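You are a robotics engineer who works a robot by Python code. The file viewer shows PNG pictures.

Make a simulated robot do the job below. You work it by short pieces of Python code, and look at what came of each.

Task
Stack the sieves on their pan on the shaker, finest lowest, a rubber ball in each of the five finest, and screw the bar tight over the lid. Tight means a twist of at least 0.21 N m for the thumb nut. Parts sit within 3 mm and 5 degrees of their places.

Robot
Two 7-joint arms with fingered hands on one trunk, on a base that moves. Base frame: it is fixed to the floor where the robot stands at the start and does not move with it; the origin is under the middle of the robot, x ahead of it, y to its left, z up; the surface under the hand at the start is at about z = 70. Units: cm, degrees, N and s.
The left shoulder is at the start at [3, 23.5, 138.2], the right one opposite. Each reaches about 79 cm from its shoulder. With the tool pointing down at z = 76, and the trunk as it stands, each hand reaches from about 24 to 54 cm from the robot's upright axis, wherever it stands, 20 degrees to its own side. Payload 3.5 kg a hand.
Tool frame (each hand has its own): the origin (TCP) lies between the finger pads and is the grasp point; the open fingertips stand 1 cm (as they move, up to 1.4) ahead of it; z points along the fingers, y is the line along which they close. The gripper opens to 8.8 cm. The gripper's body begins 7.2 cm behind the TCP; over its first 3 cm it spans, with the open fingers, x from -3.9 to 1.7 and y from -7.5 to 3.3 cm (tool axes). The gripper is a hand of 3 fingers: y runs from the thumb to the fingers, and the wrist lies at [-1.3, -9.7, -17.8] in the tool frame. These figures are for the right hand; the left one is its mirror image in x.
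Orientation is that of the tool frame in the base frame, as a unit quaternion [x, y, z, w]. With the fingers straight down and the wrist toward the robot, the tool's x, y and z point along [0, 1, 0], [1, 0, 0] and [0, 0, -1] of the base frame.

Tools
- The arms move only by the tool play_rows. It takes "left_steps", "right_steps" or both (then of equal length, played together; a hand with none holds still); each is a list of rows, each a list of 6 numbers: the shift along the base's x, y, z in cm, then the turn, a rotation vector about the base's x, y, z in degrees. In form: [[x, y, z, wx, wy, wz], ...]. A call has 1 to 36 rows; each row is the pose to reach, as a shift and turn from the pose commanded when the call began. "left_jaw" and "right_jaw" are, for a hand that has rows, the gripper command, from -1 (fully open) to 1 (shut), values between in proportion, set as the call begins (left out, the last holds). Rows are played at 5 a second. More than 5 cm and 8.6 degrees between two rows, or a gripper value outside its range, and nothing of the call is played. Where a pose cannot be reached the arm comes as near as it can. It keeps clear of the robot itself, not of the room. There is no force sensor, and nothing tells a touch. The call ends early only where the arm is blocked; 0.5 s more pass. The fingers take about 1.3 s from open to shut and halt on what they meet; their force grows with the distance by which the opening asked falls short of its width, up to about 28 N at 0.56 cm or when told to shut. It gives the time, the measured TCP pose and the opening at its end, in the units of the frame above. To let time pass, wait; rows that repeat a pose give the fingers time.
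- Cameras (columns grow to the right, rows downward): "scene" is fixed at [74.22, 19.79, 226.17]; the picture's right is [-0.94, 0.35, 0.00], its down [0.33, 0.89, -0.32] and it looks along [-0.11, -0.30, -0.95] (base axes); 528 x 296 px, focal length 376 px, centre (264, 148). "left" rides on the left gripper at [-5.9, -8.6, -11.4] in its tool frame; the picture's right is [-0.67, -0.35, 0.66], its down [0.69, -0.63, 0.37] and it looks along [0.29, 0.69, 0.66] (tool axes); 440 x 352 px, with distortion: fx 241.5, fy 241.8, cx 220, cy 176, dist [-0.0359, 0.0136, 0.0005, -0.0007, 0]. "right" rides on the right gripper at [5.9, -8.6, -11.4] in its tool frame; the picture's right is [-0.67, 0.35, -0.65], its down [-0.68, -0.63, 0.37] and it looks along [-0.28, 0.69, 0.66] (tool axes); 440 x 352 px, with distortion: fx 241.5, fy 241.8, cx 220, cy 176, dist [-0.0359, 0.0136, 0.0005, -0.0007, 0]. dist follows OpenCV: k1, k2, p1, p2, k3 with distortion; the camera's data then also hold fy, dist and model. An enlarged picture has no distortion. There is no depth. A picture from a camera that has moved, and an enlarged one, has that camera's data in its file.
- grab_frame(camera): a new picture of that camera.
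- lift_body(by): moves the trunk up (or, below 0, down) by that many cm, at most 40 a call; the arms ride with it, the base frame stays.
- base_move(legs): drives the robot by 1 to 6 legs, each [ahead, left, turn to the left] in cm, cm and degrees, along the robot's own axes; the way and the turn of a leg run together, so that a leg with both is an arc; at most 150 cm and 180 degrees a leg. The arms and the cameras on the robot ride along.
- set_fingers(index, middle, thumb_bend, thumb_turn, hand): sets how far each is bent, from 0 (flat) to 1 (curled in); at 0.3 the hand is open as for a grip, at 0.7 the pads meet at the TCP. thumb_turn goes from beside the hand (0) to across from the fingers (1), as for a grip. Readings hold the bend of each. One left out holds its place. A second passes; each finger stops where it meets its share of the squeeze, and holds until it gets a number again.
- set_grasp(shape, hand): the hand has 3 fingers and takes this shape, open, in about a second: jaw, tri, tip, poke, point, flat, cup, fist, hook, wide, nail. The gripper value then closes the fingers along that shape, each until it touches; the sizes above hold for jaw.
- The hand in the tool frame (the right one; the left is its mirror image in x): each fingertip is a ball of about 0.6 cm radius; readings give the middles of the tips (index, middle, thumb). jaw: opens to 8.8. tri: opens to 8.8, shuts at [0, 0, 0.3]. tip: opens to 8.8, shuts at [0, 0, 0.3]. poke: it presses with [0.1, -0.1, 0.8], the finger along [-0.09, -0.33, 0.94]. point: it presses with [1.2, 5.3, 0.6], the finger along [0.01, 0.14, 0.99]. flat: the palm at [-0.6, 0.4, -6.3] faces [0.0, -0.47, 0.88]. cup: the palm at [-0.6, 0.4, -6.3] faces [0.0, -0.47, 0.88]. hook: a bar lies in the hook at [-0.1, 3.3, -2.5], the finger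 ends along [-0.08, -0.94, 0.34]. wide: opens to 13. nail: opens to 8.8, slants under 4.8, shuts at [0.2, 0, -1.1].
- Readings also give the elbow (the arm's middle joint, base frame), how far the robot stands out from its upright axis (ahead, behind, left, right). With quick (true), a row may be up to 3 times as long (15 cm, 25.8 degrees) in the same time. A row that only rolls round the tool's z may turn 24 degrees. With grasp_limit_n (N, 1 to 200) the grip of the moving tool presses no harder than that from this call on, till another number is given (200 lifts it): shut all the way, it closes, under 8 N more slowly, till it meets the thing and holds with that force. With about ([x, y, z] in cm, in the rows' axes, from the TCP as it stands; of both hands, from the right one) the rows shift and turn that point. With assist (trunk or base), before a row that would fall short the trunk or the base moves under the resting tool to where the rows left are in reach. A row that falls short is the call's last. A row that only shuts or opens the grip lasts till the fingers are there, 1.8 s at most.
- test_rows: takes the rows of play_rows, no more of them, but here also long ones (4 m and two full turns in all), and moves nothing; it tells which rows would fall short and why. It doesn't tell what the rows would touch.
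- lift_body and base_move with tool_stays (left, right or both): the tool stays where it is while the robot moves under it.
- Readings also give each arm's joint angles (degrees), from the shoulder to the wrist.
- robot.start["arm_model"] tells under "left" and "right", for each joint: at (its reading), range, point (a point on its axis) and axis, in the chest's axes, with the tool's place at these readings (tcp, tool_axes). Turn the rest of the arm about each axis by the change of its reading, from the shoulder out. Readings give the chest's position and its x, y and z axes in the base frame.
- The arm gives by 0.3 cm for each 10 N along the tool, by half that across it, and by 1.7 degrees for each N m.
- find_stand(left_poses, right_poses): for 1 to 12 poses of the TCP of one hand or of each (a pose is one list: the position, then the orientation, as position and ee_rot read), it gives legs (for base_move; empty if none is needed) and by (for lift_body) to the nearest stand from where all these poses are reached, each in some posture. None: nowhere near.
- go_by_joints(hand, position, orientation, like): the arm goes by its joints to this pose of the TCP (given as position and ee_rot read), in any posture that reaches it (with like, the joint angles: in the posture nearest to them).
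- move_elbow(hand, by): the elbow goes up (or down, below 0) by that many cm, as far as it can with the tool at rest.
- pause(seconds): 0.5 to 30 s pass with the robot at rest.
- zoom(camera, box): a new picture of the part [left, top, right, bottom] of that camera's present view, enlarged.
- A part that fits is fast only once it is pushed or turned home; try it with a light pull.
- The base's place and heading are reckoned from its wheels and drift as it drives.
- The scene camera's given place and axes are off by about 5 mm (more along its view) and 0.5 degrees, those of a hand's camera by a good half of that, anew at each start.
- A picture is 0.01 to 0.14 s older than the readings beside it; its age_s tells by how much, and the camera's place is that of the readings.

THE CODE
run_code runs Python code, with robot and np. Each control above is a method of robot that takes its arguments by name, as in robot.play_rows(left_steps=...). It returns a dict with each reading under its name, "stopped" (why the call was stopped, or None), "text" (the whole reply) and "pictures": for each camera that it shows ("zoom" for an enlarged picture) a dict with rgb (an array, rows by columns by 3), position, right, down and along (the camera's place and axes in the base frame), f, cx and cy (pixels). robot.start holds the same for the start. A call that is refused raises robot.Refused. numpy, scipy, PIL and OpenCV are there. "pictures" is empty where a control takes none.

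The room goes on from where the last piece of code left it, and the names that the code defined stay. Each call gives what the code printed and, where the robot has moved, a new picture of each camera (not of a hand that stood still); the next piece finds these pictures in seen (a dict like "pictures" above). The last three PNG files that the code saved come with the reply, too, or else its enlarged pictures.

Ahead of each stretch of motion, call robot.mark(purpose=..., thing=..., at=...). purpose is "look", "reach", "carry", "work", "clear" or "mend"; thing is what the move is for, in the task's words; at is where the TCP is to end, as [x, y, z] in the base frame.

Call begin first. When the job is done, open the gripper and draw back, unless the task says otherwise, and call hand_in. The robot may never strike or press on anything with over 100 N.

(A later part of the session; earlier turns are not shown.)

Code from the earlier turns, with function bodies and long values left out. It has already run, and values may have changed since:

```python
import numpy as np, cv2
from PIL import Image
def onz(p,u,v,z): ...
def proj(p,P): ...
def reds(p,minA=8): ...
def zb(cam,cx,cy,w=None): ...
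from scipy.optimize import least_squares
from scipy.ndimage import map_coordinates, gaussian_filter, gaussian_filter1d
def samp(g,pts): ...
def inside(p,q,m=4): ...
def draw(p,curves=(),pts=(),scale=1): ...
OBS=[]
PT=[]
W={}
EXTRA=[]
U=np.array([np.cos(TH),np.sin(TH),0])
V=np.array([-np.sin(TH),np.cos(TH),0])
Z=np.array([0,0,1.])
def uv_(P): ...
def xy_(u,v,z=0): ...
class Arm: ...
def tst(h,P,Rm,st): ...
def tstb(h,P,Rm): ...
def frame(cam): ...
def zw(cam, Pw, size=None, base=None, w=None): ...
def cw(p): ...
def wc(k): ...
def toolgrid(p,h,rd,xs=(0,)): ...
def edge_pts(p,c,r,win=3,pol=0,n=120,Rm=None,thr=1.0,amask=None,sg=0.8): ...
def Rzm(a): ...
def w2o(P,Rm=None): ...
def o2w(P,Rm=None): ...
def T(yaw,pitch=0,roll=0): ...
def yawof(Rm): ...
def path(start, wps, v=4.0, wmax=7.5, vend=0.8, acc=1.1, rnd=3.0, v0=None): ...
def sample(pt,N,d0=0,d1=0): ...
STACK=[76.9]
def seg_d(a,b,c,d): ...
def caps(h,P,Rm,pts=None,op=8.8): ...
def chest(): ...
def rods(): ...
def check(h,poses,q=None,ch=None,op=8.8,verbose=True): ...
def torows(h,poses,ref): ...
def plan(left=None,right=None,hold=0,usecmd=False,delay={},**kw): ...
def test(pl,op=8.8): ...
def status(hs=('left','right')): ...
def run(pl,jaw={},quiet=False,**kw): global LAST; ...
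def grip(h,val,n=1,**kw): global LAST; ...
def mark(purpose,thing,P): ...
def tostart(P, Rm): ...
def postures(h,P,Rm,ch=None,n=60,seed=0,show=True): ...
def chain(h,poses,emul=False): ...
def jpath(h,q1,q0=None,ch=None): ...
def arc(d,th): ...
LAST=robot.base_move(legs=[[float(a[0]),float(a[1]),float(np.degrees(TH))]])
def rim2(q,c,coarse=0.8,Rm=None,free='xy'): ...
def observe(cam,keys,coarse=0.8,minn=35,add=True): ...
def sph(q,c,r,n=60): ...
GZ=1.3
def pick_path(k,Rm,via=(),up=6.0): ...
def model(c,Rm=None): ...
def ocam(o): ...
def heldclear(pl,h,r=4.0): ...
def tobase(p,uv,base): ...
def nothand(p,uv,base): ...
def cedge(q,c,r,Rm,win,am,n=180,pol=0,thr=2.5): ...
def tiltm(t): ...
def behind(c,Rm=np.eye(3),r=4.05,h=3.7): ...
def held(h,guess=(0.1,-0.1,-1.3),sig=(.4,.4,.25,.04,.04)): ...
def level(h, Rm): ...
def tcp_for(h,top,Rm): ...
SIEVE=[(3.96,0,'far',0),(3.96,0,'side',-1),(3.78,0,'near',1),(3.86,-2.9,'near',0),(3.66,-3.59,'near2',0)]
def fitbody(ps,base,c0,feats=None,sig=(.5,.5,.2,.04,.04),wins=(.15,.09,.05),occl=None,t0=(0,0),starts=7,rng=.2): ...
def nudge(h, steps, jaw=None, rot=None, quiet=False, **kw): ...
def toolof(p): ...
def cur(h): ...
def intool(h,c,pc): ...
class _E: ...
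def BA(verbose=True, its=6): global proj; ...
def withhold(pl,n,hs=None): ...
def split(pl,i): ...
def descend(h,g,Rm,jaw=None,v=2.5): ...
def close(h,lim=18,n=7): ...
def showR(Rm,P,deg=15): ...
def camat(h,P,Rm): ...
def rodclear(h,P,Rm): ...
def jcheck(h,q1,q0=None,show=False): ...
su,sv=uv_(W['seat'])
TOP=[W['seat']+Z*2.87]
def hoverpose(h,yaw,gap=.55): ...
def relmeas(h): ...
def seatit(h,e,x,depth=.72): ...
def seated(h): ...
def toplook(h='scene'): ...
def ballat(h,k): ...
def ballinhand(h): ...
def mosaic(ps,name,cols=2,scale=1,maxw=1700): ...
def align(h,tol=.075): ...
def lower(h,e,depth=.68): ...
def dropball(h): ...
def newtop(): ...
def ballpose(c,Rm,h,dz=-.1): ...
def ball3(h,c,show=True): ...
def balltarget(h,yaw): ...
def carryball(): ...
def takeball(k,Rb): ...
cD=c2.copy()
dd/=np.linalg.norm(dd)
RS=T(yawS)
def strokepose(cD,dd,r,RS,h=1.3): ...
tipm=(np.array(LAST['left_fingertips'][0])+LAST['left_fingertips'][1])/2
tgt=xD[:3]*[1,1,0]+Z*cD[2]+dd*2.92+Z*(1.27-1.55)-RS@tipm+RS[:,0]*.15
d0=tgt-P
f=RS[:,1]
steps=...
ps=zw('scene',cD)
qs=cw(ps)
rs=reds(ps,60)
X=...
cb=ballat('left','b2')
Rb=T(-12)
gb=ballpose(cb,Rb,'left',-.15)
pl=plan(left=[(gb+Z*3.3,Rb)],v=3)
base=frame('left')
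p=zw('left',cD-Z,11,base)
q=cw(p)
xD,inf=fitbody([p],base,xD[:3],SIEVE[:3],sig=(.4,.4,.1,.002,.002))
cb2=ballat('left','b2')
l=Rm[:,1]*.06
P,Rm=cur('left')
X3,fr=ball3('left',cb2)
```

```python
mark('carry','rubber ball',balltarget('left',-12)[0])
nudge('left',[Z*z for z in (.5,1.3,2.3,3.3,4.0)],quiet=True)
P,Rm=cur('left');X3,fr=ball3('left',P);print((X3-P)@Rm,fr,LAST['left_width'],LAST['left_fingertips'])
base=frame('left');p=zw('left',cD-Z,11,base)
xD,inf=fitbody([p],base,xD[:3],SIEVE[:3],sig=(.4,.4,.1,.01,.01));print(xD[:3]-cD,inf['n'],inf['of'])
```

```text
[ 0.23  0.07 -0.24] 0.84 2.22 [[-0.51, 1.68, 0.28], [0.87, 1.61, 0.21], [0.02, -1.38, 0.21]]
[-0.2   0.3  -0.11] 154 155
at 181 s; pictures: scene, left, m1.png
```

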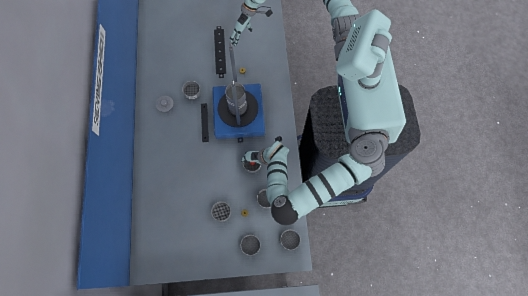

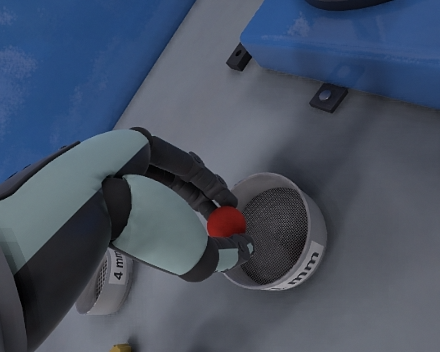

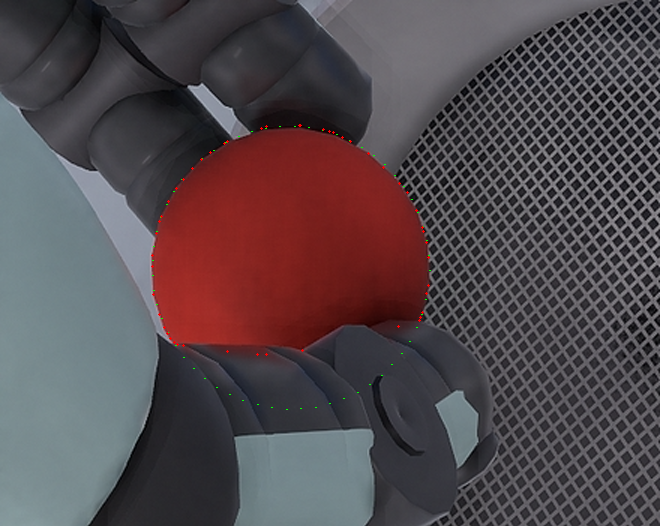

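```python
W['D']=(xD[:2]+cD[:2])/2;OBS[:]=[o for o in OBS if o['k']!='D']
def balltarget(h,yaw):
    Rm=T(yaw);return TOP[-1]-Z*(2.75-1.3)-Rm@[.15,0,0],Rm
def carryball(first):
    gt,Rt=balltarget('left',-12);zt_=TOP[-1][2]
    w=first+[(xy_(60.5,-18,zt_+1),T(-16)),(xy_(61.5,sv+1,zt_+3.2),T(-14)),(gt+Z*4.6,Rt),(gt,Rt)]
    pl=plan(left=w,rnd=2.3,v=2.7,acc=.6,vend=.5);assert test(pl,op=2.5)
    mark('carry','rubber ball',gt);run(pl)
    P,Rm=cur('left');X,fr=ball3('left',P);print((X-P)@Rm,fr,X-TOP[-1])
carryball([])
```

```text
left ik err 0.03 {'rod': (2.7, 'flange', 'L'), 'low': (8.5, 'palm'), 'stack': (4.1, 'palm')} q [104.  11. -90.  83.  80. -84. 117.] elbow [ 59.  -2. 116.]
rows 22 arms apart 20.3 ('cam', 'fing')
['every row is in reach']
left uvz [ 70.45 -32.6   90.21] yaw -12.1 w 2.21 err [-0.   -0.14  0.19] rot err [ 0.03 -0.16 -0.09] elbow [ 59.  -2. 116.] q [104.  11. -90.  84.  80. -84. 117.]
[ 0.26  0.01 -0.37] 0.8409090909090909 [ 0.05 -0.05 -0.89]
at 186 s; pictures: scene, left, m1.png
```

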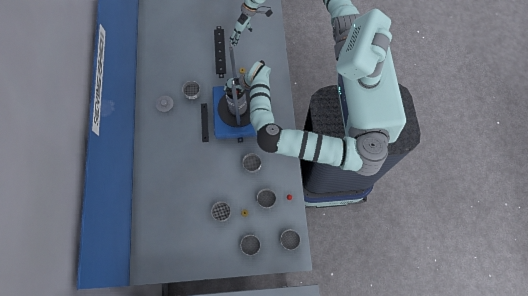

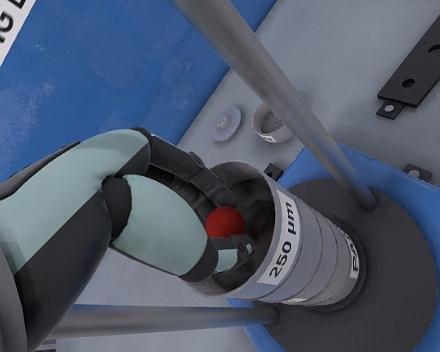

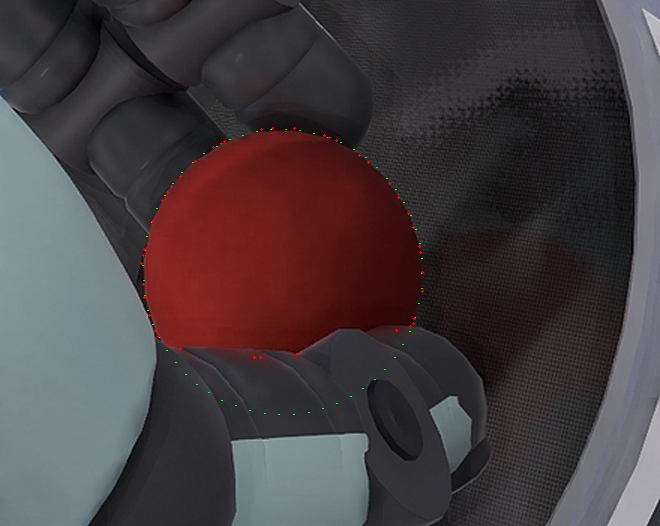

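```python
def axisfit(h,base=None,show=False):
    base=base or frame(h);qb=cw(base);o=qb['position'];obs=[];ims=[]
    for s in (1,-1):
        c=(W['seat']+V*7.5*s)[:2];zs=np.arange(77.5,110,.5);uv=proj(qb,np.c_[np.tile(c,(len(zs),1)),zs])
        dep=(np.c_[np.tile(c,(len(zs),1)),zs]-o)@qb['along']
        ok=inside(qb,uv,12)&(dep>4)&nothand(base,uv,base)
        if ok.sum()<4: continue
        zz=zs[ok];p=zb(h,*(uv[ok].min(0)+uv[ok].max(0))/2,min(439,max(np.ptp(uv[ok][:,0]),np.ptp(uv[ok][:,1])*1.25)+45));q=cw(p)
        im=[gaussian_filter(p['rgb'][...,k].astype(float),.7) for k in range(3)]
        d=c-o[:2];n=np.array([-d[1],d[0]])/np.linalg.norm(d);ts=np.arange(-1.3,1.3,.01);pts=[]
        for z in np.arange(zz.min(),zz.max(),.25):
            pr=proj(q,np.c_[c+ts[:,None]*n,np.full(len(ts),z)])
            if not inside(q,pr).all() or not nothand(p,pr[::20],base).all(): continue
            G=np.linalg.norm(np.stack([np.gradient(gaussian_filter1d(samp(g,pr),1.5)) for g in im]),axis=0)
            for sg in (1,-1):
                m=np.abs(ts-sg*.7)<.4;i=np.argmax(G*m)
                pts.append((sg,ts[i],pr[i]))
        for sg in (1,-1):
            t=np.array([a[1] for a in pts if a[0]==sg])
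            if len(t)<5: continue
            hh=[(np.abs(t-b)<.03).sum() for b in t];tm=np.median(t[np.abs(t-t[np.argmax(hh)])<.04]);obs.append((s,sg,c+tm*n,max(hh),len(t)))
        ims.append(draw(q,[],[a[2] for a in pts]))
    def f(x):
        r=[]
        for s,sg,pt,a,b in obs:
            d=pt-o[:2];n=np.array([-d[1],d[0]])/np.linalg.norm(d);r.append((pt-(x[:2]+V[:2]*7.5*s))@n-sg*x[2])
        return np.r_[r,(x[:2]-W['seat'][:2])*.02,(x[2]-.7)*.1]
    s=least_squares(f,np.r_[W['seat'][:2],.7]);print('axis',s.x[:2]-W['seat'][:2],'r',round(s.x[2],3),'res',s.fun[:-3],[(a[3],a[4]) for a in obs])
    if show: mosaic(ims,'m2.png',scale=1.5)
    return s.x[:2],len(obs)==4 and np.abs(s.fun[:-3]).max()<.05
base=frame('left');ax,okk=axisfit('left',base,True);ims=[]
for i in range(len(TOP)-1,-1,-1):
    c=TOP[i];d=base['position']-c;d[2]=0;d/=np.linalg.norm(d);p=zw('left',c+d*2,9,base)
    ft=SIEVE[:3] if i==len(TOP)-1 else [(3.96,0,'near',0)]
    y,inf=fitbody([p],base,c,ft,sig=(.3,.3,.03,.002,.002),starts=5,rng=.12);print(i,uv_(y[:2]-ax),inf['n'],inf['of'],round(y[2]-c[2],2));ims+=inf['ims']
mosaic(ims[:4],'m1.png')
```

```text
axis [-0.11 -0.02] r 0.746 res [-0.01  0.01  0.01 -0.01] [(np.int64(19), 24), (np.int64(24), 24), (np.int64(63), 80), (np.int64(63), 80)]
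4 [ 0.16 -0.1 ] 64 94 -0.02
3 [ 0.16 -0.05] 41 46 0.0
2 [ 0.24 -0.01] 54 54 -0.01
1 [0.19 0.01] 59 60 -0.01
0 [0.1  0.02] 53 55 -0.01
at 186 s; pictures: m2.png, m1.png
```

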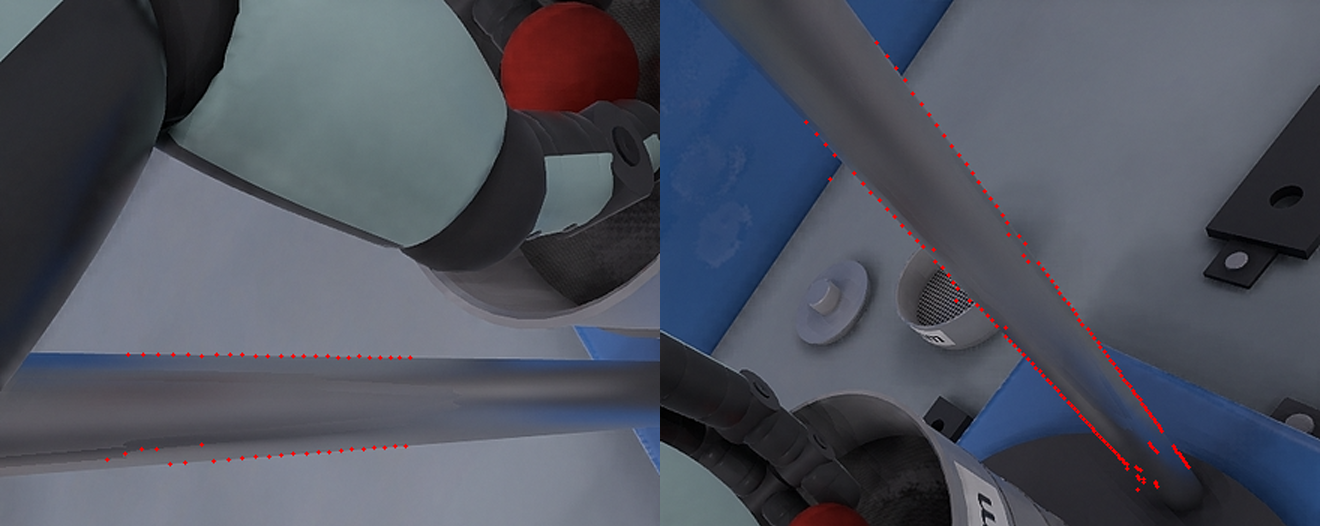

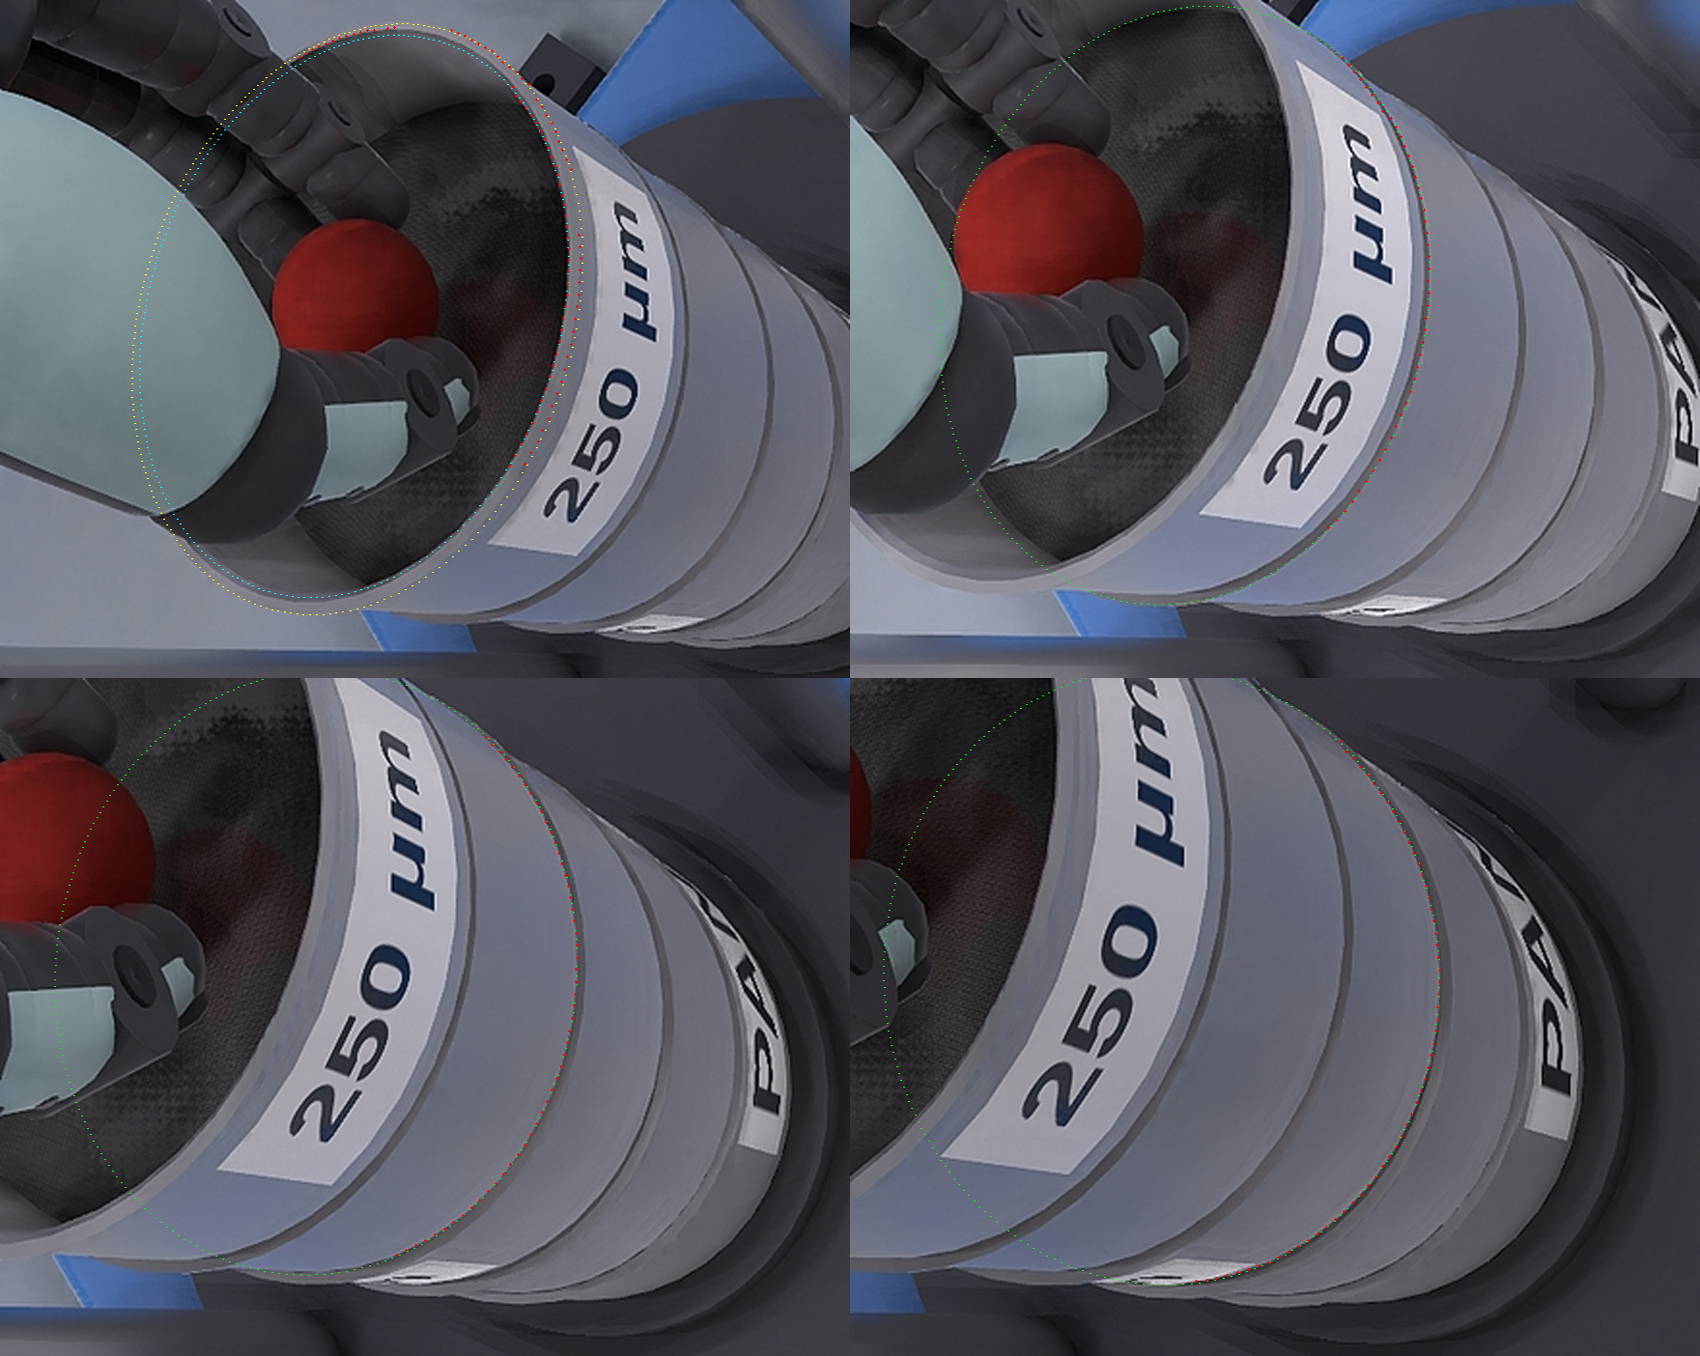

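```python
mark('clear','rubber ball',cur('left')[0]+Z*4.5)
nudge('left',[-Z*.2,-Z*.35],quiet=True);nudge('left',[0*Z]*3,jaw=.3,quiet=True);print(LAST['left_width'])
def left_exit(P,Rm,up=4.2): return [(P+Z*up,Rm),(xy_(60,sv+1,P[2]+up),T(-14)),(xy_(59.5,-17,P[2]+up-2),T(-16))]
P,Rm=cur('left');g=wc('I')-Z*GZ;RG=T(-12)
w=left_exit(P,Rm)+[(g+Z*8.5-V*4-U*1,RG),(g+Z*4.5,RG)]
pl=plan(left=w,rnd=2.5,v=4.2);assert test(pl);a,b=split(pl,4);run(a,quiet=True)
pz=zw('left',TOP[-1]-Z,11);print('ball seen',reds(pz,200))
mark('reach','sieve',g);run(b,jaw={'left':-1});print(LAST['left_fingertips'])
ims=toplook()+observe('left',['I'],.5,add=False);mosaic(ims,'m1.png')
```

```text
2.89
left ik err 0.03 {'rod': (2.7, 'flange', 'L'), 'low': (8.9, 'palm'), 'stack': (5.6, 'palm')} q [  74.   88. -111.   98.   33.   -9.   74.] elbow [ 42.  34. 117.]
rows 22 arms apart 20.4 ('cam', 'cam')
['every row is in reach']
ball seen [(np.float64(250.88888888888889), np.float64(167.69135802469137), np.int32(972))]
left uvz [69.38 26.31 77.2 ] yaw -12.3 w 8.2 err [ 0.04 -0.02 -0.08] rot err [-0.01 -0.03 -0.28] elbow [ 42.  34. 117.] q [  74.   89. -110.   99.   34.   -9.   72.]
[[-0.58, 4.85, 0.33], [0.9, 5.04, 0.43], [-0.02, -5.03, 0.16]]
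top [ 0.16 -0.04  0.  ] 91.46563692862657 tilt [-0.6  -0.15] 237 239
left I [-0.03  0.05] 78 0.23
at 195 s; pictures: scene, left, m1.png
```

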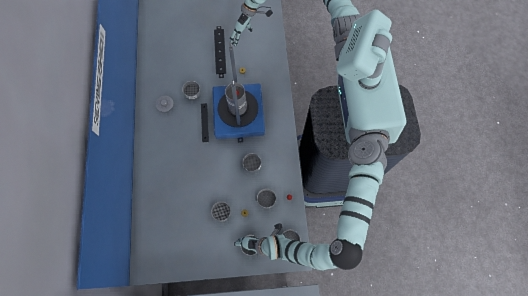

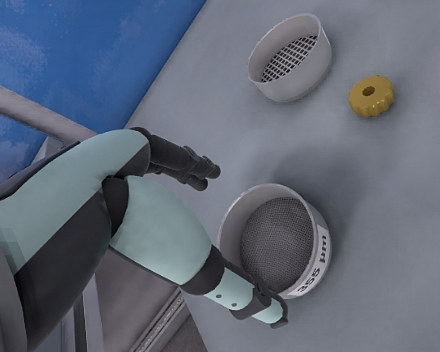

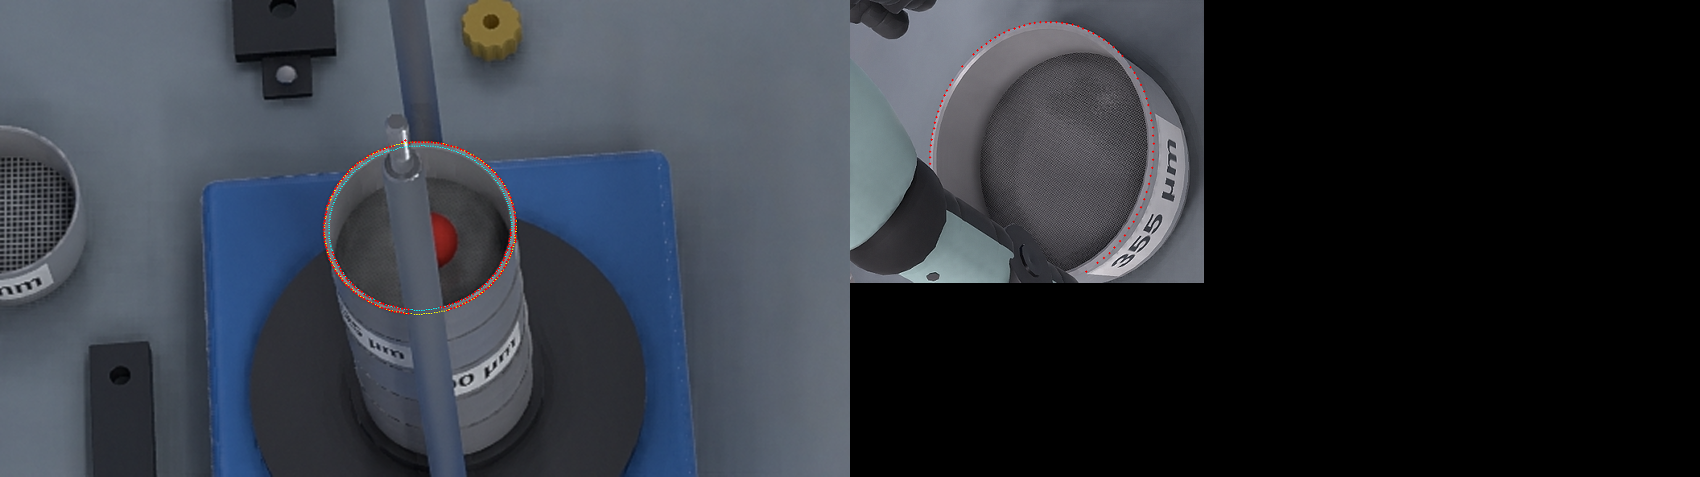

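```python
def takesieve(h,k,RG):
    base=frame(h);p=zw(h,wc(k)-Z,10,base)
    y,inf=fitbody([p],base,wc(k),SIEVE[:3],sig=(.4,.4,.06,.002,.002),starts=5);print(k,y[:3]-wc(k),inf['n'],inf['of'])
    c=y[:3] if inf['n']>80 else wc(k)
    mark('reach','sieve',c-Z*GZ);descend(h,c-Z*(GZ+.1)+RG[:,1]*.08-RG[:,0]*(.06 if h=='left' else -.06),RG);status([h])
    close(h,14);x,inf,base=held(h,(0,-.15,-1.35));return inf['ims']
def carrysieve(first,yaw=-10):
    hov,Rh=hoverpose('left',yaw,.55);zc=hov[2]+1.2
    wl=first+[(xy_(60,-14,zc-1.5),T(-14)),(xy_(60,sv+2.5,zc),T(-12)),(hov-U*3+Z*1,Rh),(hov,Rh)]
    pl=plan(left=wl,vend=.5,v=4,rnd=2.5);ok=test(pl);heldclear(pl,'left');assert ok
    mark('carry','sieve',hov-Z*1.2);run(pl)
def align(h,tol=.075):
    for i in range(4):
        e,x,y,im=relmeas(h);tl=np.degrees(x[3:])
        if (np.linalg.norm(e[:2])<=tol and np.linalg.norm(tl)<1.6) or i==3: break
        assert np.linalg.norm(e[:2])<1.0 and np.linalg.norm(tl)<3
        l=np.r_[-e[:2],min(0,.3-e[2]) if i==0 and np.linalg.norm(tl)<1.5 else 0];rot=None if np.linalg.norm(tl)<1.1 else np.r_[-tl,0]
        if rot is not None: l=l-np.cross(np.radians(rot),-Z*2.4)
        nudge(h,[l*.7,l] if rot is None else [l*.7,l,l],rot=rot,quiet=True)
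    return e,x,y,im
TOP[-1][:2]+=[.05,0]
ims=takesieve('left','I',RG);P,Rm=cur('left')
carrysieve([(P+Z*6.5-V*1,Rm)])
e,x,y,im=align('left');ax,okk=axisfit('left');print('below off axis',uv_(y[:2]-ax));mosaic(im,'m1.png')
```

```text
I [-0.03  0.05 -0.  ] 166 166
left uvz [69.29 26.21 72.57] yaw -11.9 w 8.27 err [-0.09 -0.07 -0.1 ] rot err [0.01 0.16 0.08] elbow [ 42.  34. 112.] q [ 59.  84. -97.  93.  27. -10.  76.]
left width 7.54 [[-0.51, 4.59, 0.24], [0.93, 4.54, 0.29], [0.0, -4.16, 0.32]] None
held [ 0.24 -0.04 -1.43] tilt [-0.37 -0.02] n 172 178 sd [0.02 0.01 0.03] [0.18 0.12] bottom [ 0.22 -0.02  2.17]
left ik err 0.02 {'rod': (2.9, 'flange', 'L'), 'low': (5.7, 'palm'), 'stack': (8.3, 'palm')} q [106.  12. -85.  83.  86. -91. 117.] elbow [ 59.  -2. 117.]
rows 23 arms apart 20.3 ('cam', 'cam')
['every row is in reach']
held to rods 2.5
left uvz [ 70.47 -32.46  94.23] yaw -10.1 w 7.8 err [0.   0.08 0.04] rot err [-0.26  0.11 -0.12] elbow [ 59.  -2. 120.] q [110.  13. -89.  85.  87. -87. 118.]
held [ 0.33 -0.13 -1.29] tilt [0.2  1.01] n 151 170 sd [0.02 0.01 0.03] [0.19 0.12] bottom [ 0.32 -0.17  2.31]
below [0.01 0.15 0.04] n 122 138 sd [0.02 0.01 0.05] | foot - rim [-0.1   0.08  0.41]
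held [ 0.34 -0.2  -1.29] tilt [0.34 1.24] n 148 178 sd [0.02 0.01 0.03] [0.2  0.12] bottom [ 0.33 -0.27  2.31]
below [0.   0.04 0.02] n 126 142 sd [0.02 0.01 0.05] | foot - rim [-0.06  0.08  0.3 ]
held [ 0.33 -0.2  -1.28] tilt [ 0.26 -0.06] n 159 182 sd [0.02 0.01 0.03] [0.19 0.12] bottom [ 0.31 -0.26  2.32]
below [ 0.03 -0.04  0.09] n 123 146 sd [0.02 0.01 0.05] | foot - rim [ 0.02 -0.01  0.4 ]
axis [-0.03 -0.05] r 0.748 res [-0.01  0.01  0.01 -0.01] [(np.int64(20), 25), (np.int64(25), 25), (np.int64(73), 98), (np.int64(51), 98)]
below off axis [ 0.2  -0.02]
at 204 s; pictures: scene, left, m1.png
```

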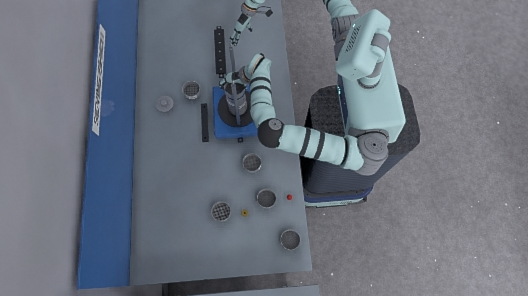

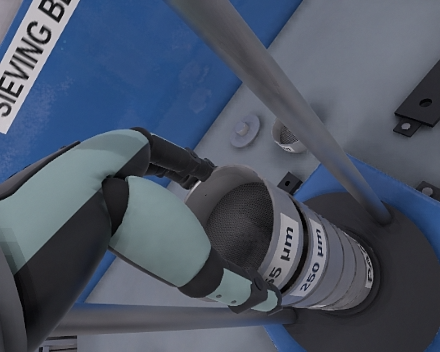

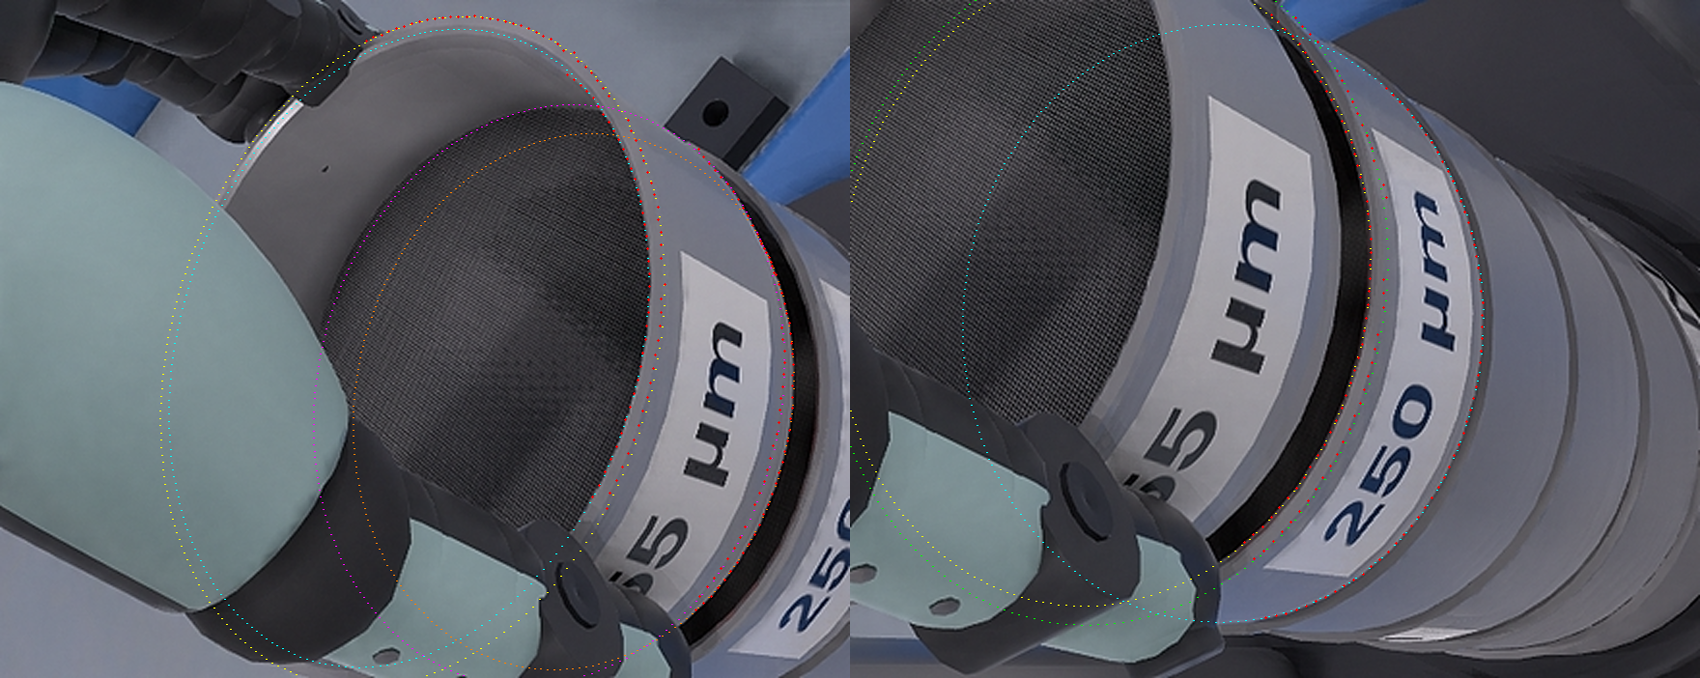

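```python
def lower(h,e,depth=.68,shift=None):
    l=np.r_[-e[:2],0]*.7;dz=e[2]+depth;s=np.zeros(3) if shift is None else np.r_[shift,0]
    nudge(h,[l-Z*dz*.25,l-Z*dz*.55,l-Z*dz*.8,l-Z*dz*.93+s*.6,l-Z*dz+s])
    x2,y,im=seated(h);d=x2[:3]-y[:3]
    good=2.75<d[2]<3.12 and np.linalg.norm(x2[3:])<np.radians(1.9);print('SEATED' if good else 'NOT SEATED')
    try: ax,okk=axisfit(h);print('off axis: this',uv_(x2[:2]-ax),'below',uv_(y[:2]-ax))
    except Exception as ex: print(ex)
    return good,x2,y,im
good,x2,y,im=lower('left',e,shift=(ax-y[:2]));mosaic(im,'m1.png')
```

```text
left uvz [ 70.52 -32.7   93.11] yaw -9.7 w 7.85 err [ 0.08 -0.1   0.13] rot err [0.07 0.14 0.28] elbow [ 59.  -2. 119.] q [109.  12. -90.  85.  85. -87. 120.]
held [ 0.3  -0.17 -1.24] tilt [-0.05 -0.15] n 147 168 sd [0.02 0.01 0.03] [0.2  0.13] bottom [ 0.27 -0.21  2.36]
top - below [-0.02 -0.02  2.85] foot [-0.01 -0.02 -0.75] 101 101 abs [-0.13 -0.04  2.89]
SEATED
axis [-0.02 -0.06] r 0.747 res [-0.01  0.01  0.01 -0.01] [(np.int64(17), 23), (np.int64(23), 23), (np.int64(70), 92), (np.int64(64), 92)]
off axis: this [ 0.03 -0.06] below [ 0.04 -0.04]
at 205 s; pictures: scene, left, m1.png
```

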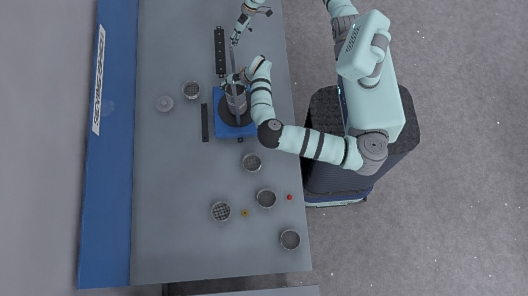

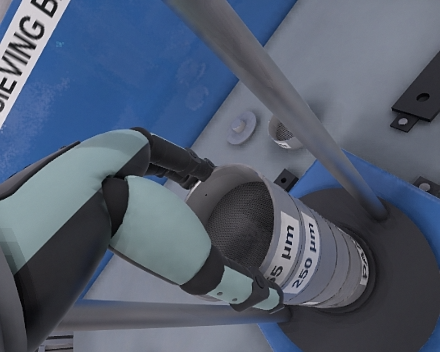

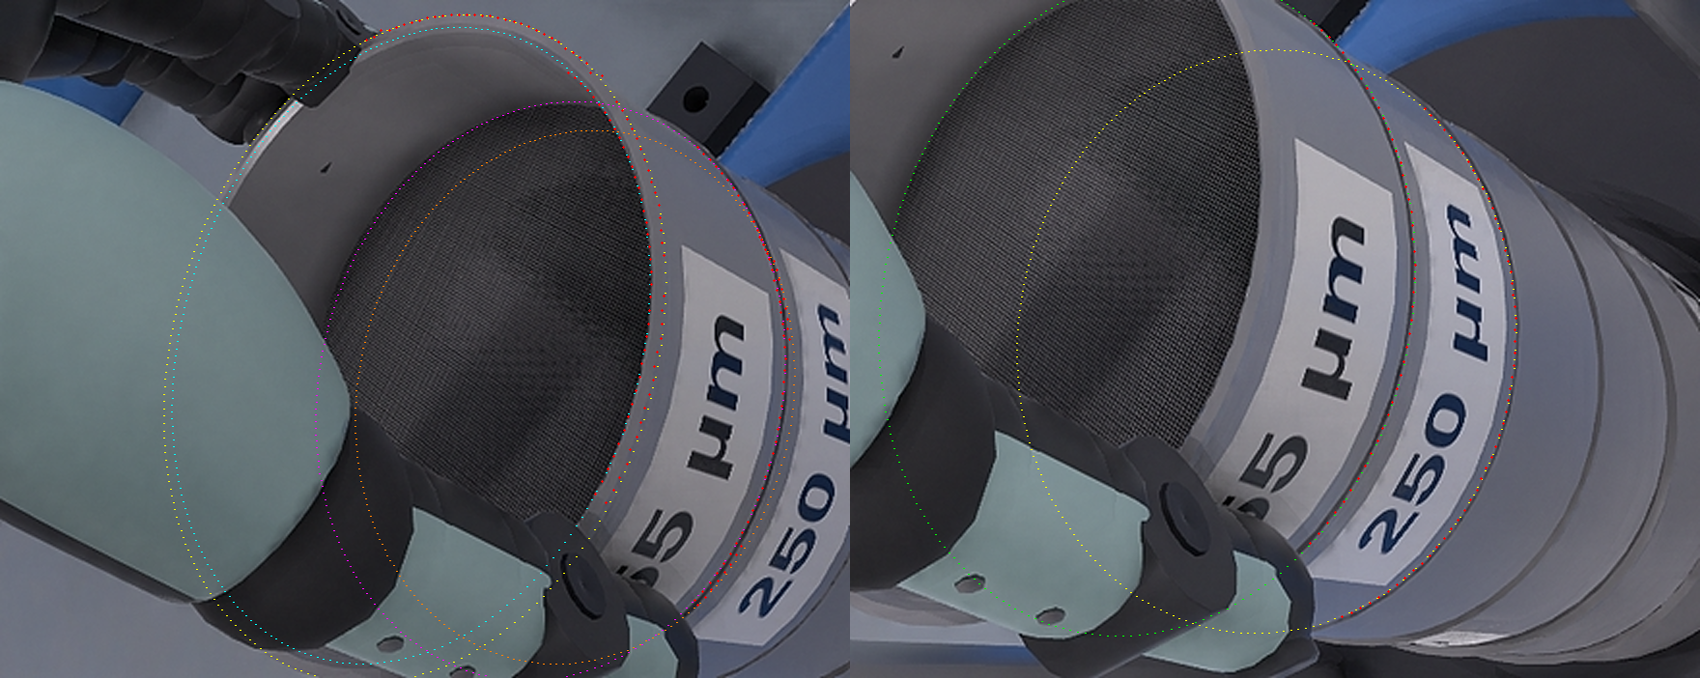

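```python
def newtop(): 
    TOP.append(np.r_[W['seat'][:2],TOP[-1][2]+2.9]);STACK[0]=TOP[-1][2]
newtop()
Rb=T(-45);gb=ballpose(W['b5'],Rb,'left',-.15);P,Rm=cur('left')
w=left_exit(P,Rm)+[(gb+Z*9+U*2-V*3,T(-40)),(gb+Z*4,Rb)]
pl=withhold(plan(left=w,rnd=2.5,v=4),3);assert test(pl)
a,b=split(pl,9);mark('clear','sieve',w[1][0]);run(a,jaw={'left':-1},quiet=True)
mark('reach','rubber ball',gb);run(b,jaw={'left':.1});print(LAST['left_fingertips'])
ims=toplook();mosaic(ims,'m2.png')
cb=ballat('left','b5')
descend('left',ballpose(cb,Rb,'left',-.25),Rb)
P,Rm=cur('left');X,fr=ball3('left',cb);print('before',(X-P)@Rm,fr,LAST['left_fingertips'])
```

```text
left ik err 12.89 {'rod': (3.0, 'fing', 'L'), 'low': (7.1, 'palm'), 'stack': (4.4, 'palm')} q [  87.   79. -142.  134.  -25.  -36.  118.] elbow [ 46.  32. 117.]
rows 22 arms apart 20.1 ('cam', 'cam')
['left hand would fall short: row 15, 16, 17, 18, 19, 20, 21, 22 (row 15: joint 4, 7 at its end (1 is at the shoulder); short by 4.0 cm and 3.0 degrees; another posture of the arm reaches the last pose; with assist the robot looks for a place from which the rows are in reach)']
Traceback (most recent call last):
  File "code96", line 7, in <module>
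    pl=withhold(plan(left=w,rnd=2.5,v=4),3);assert test(pl)
                                                   ~~~~^^^^
AssertionError
at 205 s; pictures: scene
```

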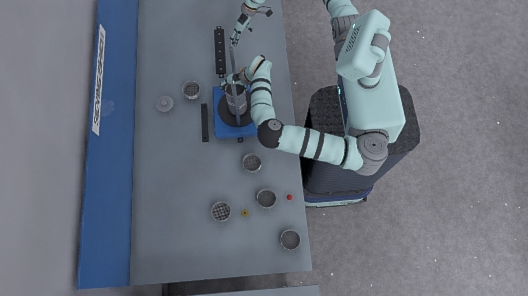

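```python
for mid,Rb in [((xy_(58,-3,80),T(-50)),T(-60)),((xy_(59,-5,81),T(-45)),T(-55))]:
    gb=ballpose(W['b5'],Rb,'left',-.15)
    w=[(P+Z*4.2,Rm),(xy_(60,sv+1,P[2]+4.2),T(-14)),(xy_(59.5,-19,P[2]-1),T(-26)),mid,(gb+Z*6,Rb),(gb+Z*4,Rb)]
    pl=withhold(plan(left=w,rnd=2.5,v=4),3)
    if test(pl): print(chain('left',w+[(gb,Rb)]));break
```

```text
left ik err 0.01 {'rod': (3.2, 'fing', 'L'), 'low': (7.1, 'palm'), 'stack': (4.4, 'palm')} q [  67.   88. -113.  131.    3.  -14.   63.] elbow [ 41.  35. 115.]
rows 22 arms apart 20.1 ('cam', 'cam')
['every row is in reach']
['every row is in reach']
at 205 s; pictures: scene
```

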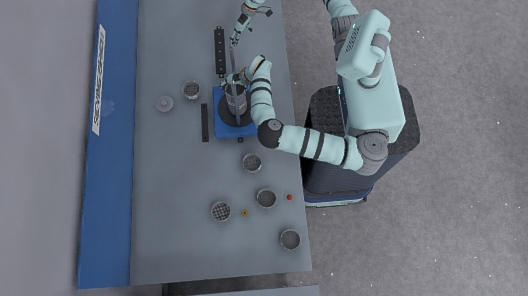

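```python
for yw,rl in ((-60,0),(-45,0),(-35,0),(-75,0),(-45,8),(-45,-8)):
    Rb=T(yw,0,rl);gb=ballpose(W['b5'],Rb,'left',-.15);mid=(xy_(58.5,-3,79.5),T(max(yw,-50)))
    w=[(P+Z*4.2,Rm),(xy_(60,sv+1,P[2]+4.2),T(-14)),(xy_(59.5,-19,P[2]-1),T(-26)),mid,(gb+Z*6,Rb),(gb+Z*4,Rb)]
    print(yw,rl);pl=plan(left=w+[(gb,Rb)],rnd=2.5,v=4);q,_=check('left',pl[0]['left'])
    back=[(gb+Z*5,Rb),mid,w[2],(xy_(61.5,sv+1,TOP[-1][2]+3.2),T(-14)),(TOP[-1]+Z*3,T(-12))]
    q,_=check('left',sample(path((gb,Rb),back),25),q=q);print(chain('left',w+[(gb,Rb)]+back))
```

```text
-60 0
left ik err 0.01 {'rod': (3.2, 'fing', 'L'), 'low': (3.1, 'palm'), 'stack': (6.0, 'palm')} q [  56.   83. -106.  124.   -4.  -14.   66.] elbow [ 42.  34. 111.]
left ik err 0.02 {'rod': (2.6, 'flange', 'L'), 'low': (4.1, 'palm'), 'stack': (8.6, 'palm')} q [110.  15. -85.  86.  89. -89. 115.] elbow [ 59.  -1. 120.]
['every row is in reach']
-45 0
left ik err 0.03 {'rod': (3.2, 'fing', 'L'), 'low': (3.1, 'palm'), 'stack': (6.0, 'palm')} q [  54.   82. -106.  128.  -11.  -29.   91.] elbow [ 41.  34. 111.]
left ik err 0.03 {'rod': (2.6, 'flange', 'L'), 'low': (4.1, 'palm'), 'stack': (8.6, 'palm')} q [110.  15. -85.  86.  89. -89. 115.] elbow [ 59.  -1. 120.]
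['every row is in reach']
-35 0
left ik err 0.03 {'rod': (3.2, 'fing', 'L'), 'low': (3.1, 'palm'), 'stack': (6.0, 'palm')} q [  56.   80. -111.  130.  -11.  -42.  106.] elbow [ 42.  34. 110.]
left ik err 0.03 {'rod': (2.6, 'flange', 'L'), 'low': (4.1, 'palm'), 'stack': (8.6, 'palm')} q [111.  15. -85.  86.  89. -89. 115.] elbow [ 59.  -1. 120.]
['every row is in reach']
-75 0
left ik err 0.01 {'rod': (3.2, 'fing', 'L'), 'low': (3.1, 'palm'), 'stack': (6.0, 'palm')} q [  69.   80. -119.  120.    7.   -2.   43.] elbow [ 45.  33. 113.]
left ik err 0.02 {'rod': (2.6, 'flange', 'L'), 'low': (4.1, 'palm'), 'stack': (8.6, 'palm')} q [108.  15. -83.  86.  89. -91. 115.] elbow [ 59.  -1. 119.]
['every row is in reach']
-45 8
left ik err 0.03 {'rod': (3.2, 'fing', 'L'), 'low': (3.1, 'palm'), 'stack': (6.0, 'palm')} q [  55.   80. -110.  131.  -11.  -44.   93.] elbow [ 42.  34. 110.]
left ik err 0.02 {'rod': (2.6, 'flange', 'L'), 'low': (4.2, 'palm'), 'stack': (8.6, 'palm')} q [110.  15. -85.  86.  89. -89. 115.] elbow [ 59.  -1. 120.]
['every row is in reach']
-45 -8
left ik err 0.03 {'rod': (3.2, 'fing', 'L'), 'low': (2.9, 'palm'), 'stack': (6.0, 'palm')} q [  51.   84. -101.  124.   -7.  -16.   85.] elbow [ 40.  35. 111.]
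left ik err 0.02 {'rod': (2.6, 'flange', 'L'), 'low': (3.9, 'palm'), 'stack': (8.6, 'palm')} q [111.  15. -85.  86.  90. -89. 115.] elbow [ 59.  -1. 121.]
['every row is in reach']
at 205 s; pictures: scene
```

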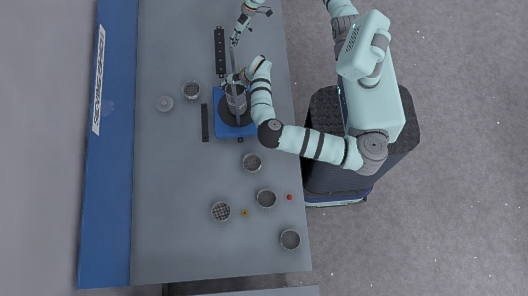

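```python
Rb=T(-45);gb=ballpose(W['b5'],Rb,'left',-.15);mid=(xy_(58.5,-3,79.5),T(-45));P,Rm=cur('left')
w=[(P+Z*4.2,Rm),(xy_(60,sv+1,P[2]+4.2),T(-14)),(xy_(59.5,-19,P[2]-1),T(-26)),mid,(gb+Z*6,Rb),(gb+Z*4,Rb)]
pl=withhold(plan(left=w,rnd=2.5,v=4),3);assert test(pl)
a,b=split(pl,9);mark('clear','sieve',w[1][0]);run(a,jaw={'left':-1},quiet=True)
mark('reach','rubber ball',gb);run(b,jaw={'left':.1});print(LAST['left_fingertips'])
ims=toplook();mosaic(ims,'m2.png')
cb=ballat('left','b5')
descend('left',ballpose(cb,Rb,'left',-.25),Rb)
P,Rm=cur('left');X,fr=ball3('left',cb);print('before',(X-P)@Rm,fr,LAST['left_fingertips'])
```

```text
left ik err 0.0 {'rod': (3.2, 'fing', 'L'), 'low': (7.1, 'palm'), 'stack': (4.4, 'palm')} q [  60.   88. -109.  135.   -4.  -29.   86.] elbow [ 40.  35. 114.]
rows 22 arms apart 20.1 ('cam', 'cam')
['every row is in reach']
left uvz [51.7   8.06 75.21] yaw -45.2 w 3.87 err [-0.04 -0.01 -0.25] rot err [-0.22 -0.14 -0.21] elbow [ 40.  35. 114.] q [  60.   88. -108.  135.   -4.  -30.   86.]
[[-0.51, 2.61, 0.3], [0.88, 2.6, 0.4], [-0.05, -2.53, 0.29]]
top [ 0.03 -0.13  0.  ] 94.36550027100171 tilt [-0.55 -0.  ] 233 236
b5 [-0.14  0.14] inl 0.82
before [0.3  0.06 0.13] 1.0 [[-0.51, 2.61, 0.3], [0.88, 2.6, 0.4], [-0.05, -2.53, 0.29]]
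at 214 s; pictures: scene, left, m2.png, m1.png
```

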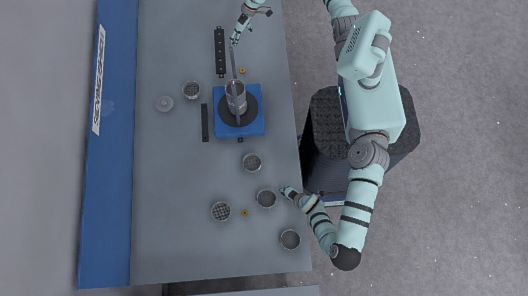

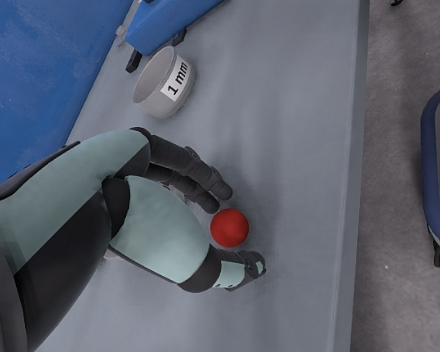

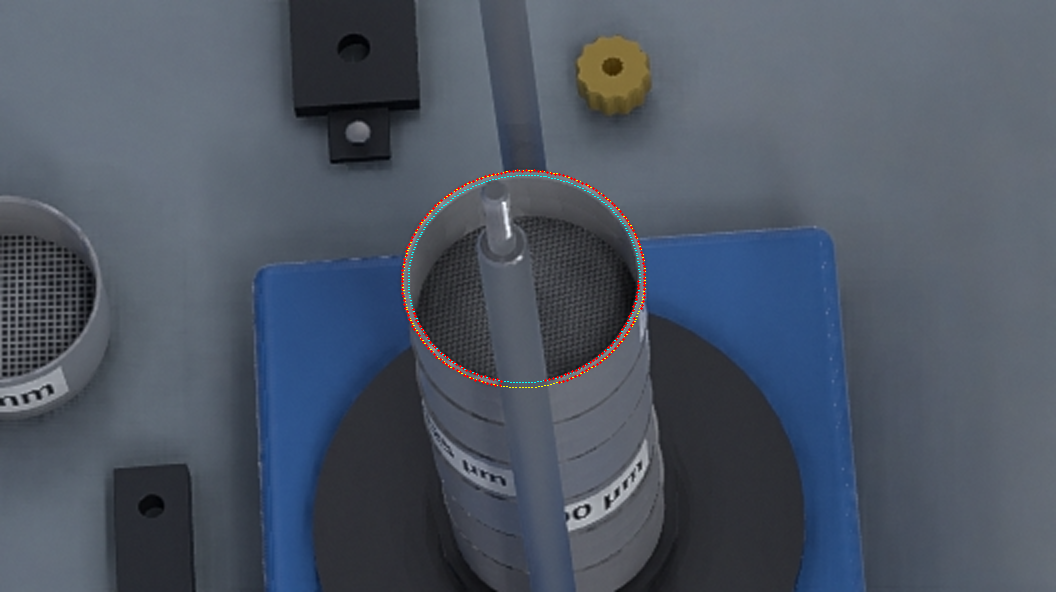

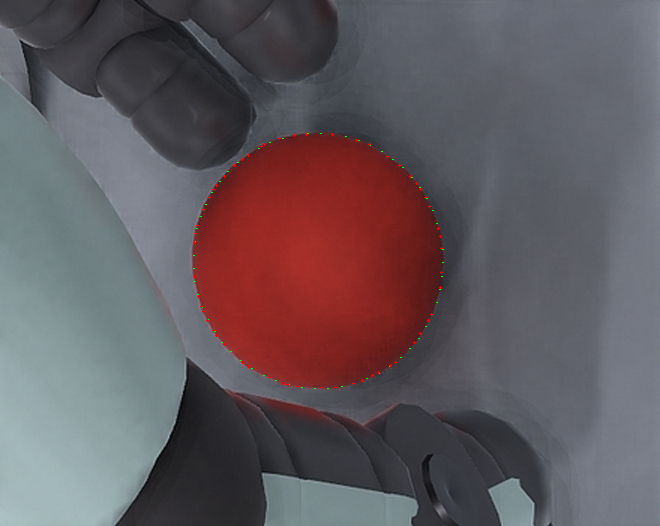

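```python
nudge('left',[-Z*.22]*6,jaw=.56,grasp_limit_n=5);print(LAST['left_fingertips'])
P,Rm=cur('left');X,fr=ball3('left',cb);print('after',(X-P)@Rm,fr)
```

```text
left uvz [51.42  8.2  71.36] yaw -45.2 w 1.88 err [-0.13  0.06  0.21] rot err [-0.02  0.34 -0.16] elbow [ 40.  35. 111.] q [  53.   83. -105.  129.  -10.  -30.   90.]
[[-0.54, 1.41, 0.32], [1.04, 1.62, 0.3], [0.03, -1.53, 0.34]]
after [ 0.37  0.02 -0.11] 0.723404255319149
at 216 s; pictures: scene, left, m1.png
```

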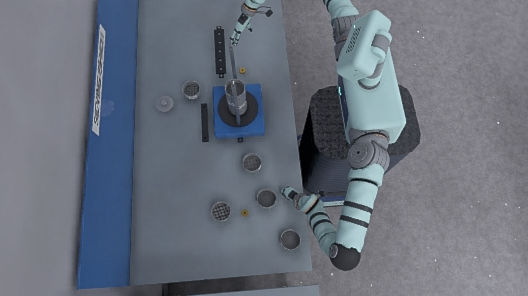

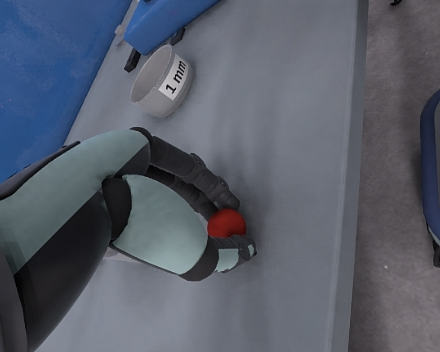

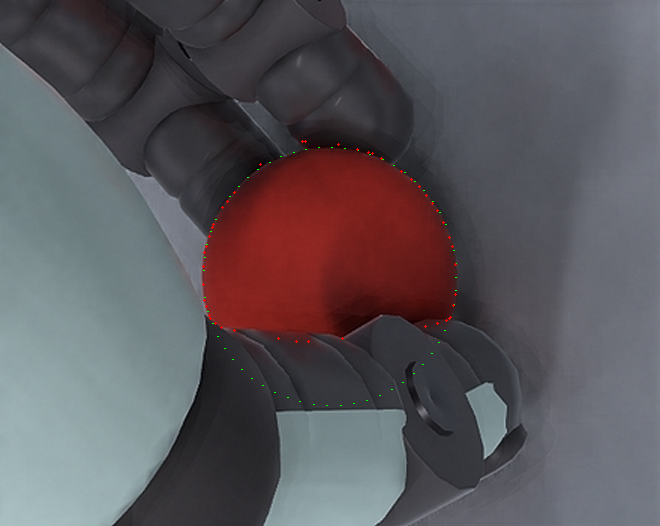

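```python
P,Rm=cur('left')
pl=plan(left=[(P+Z*4+U*1,Rm),mid],rnd=2,v=2.6,acc=.6,v0=.5);assert test(pl,op=2.5)
mark('carry','rubber ball',balltarget('left',-12)[0]);run(pl)
P,Rm=cur('left');X,fr=ball3('left',P);print((X-P)@Rm,fr,LAST['left_fingertips'])
```

```text
left ik err 0.02 {'rod': (18.9, 'fing', 'L'), 'low': (3.7, 'palm'), 'stack': (24.2, 'palm')} q [  79.   68. -108.  134.   27.  -47.   88.] elbow [ 51.  29. 113.]
rows 10 arms apart 50.0 ('fing', 'fing')
['every row is in reach']
left uvz [58.66 -2.92 79.44] yaw -45.1 w 1.81 err [ 0.18  0.04 -0.06] rot err [-0.02 -0.08 -0.06] elbow [ 51.  28. 114.] q [  80.   68. -109.  134.   26.  -47.   89.]
[ 0.38 -0.07 -0.06] 0.7307692307692307 [[-0.54, 1.41, 0.32], [1.04, 1.62, 0.3], [0.04, -1.75, 0.27]]
at 218 s; pictures: scene, left, m1.png
```

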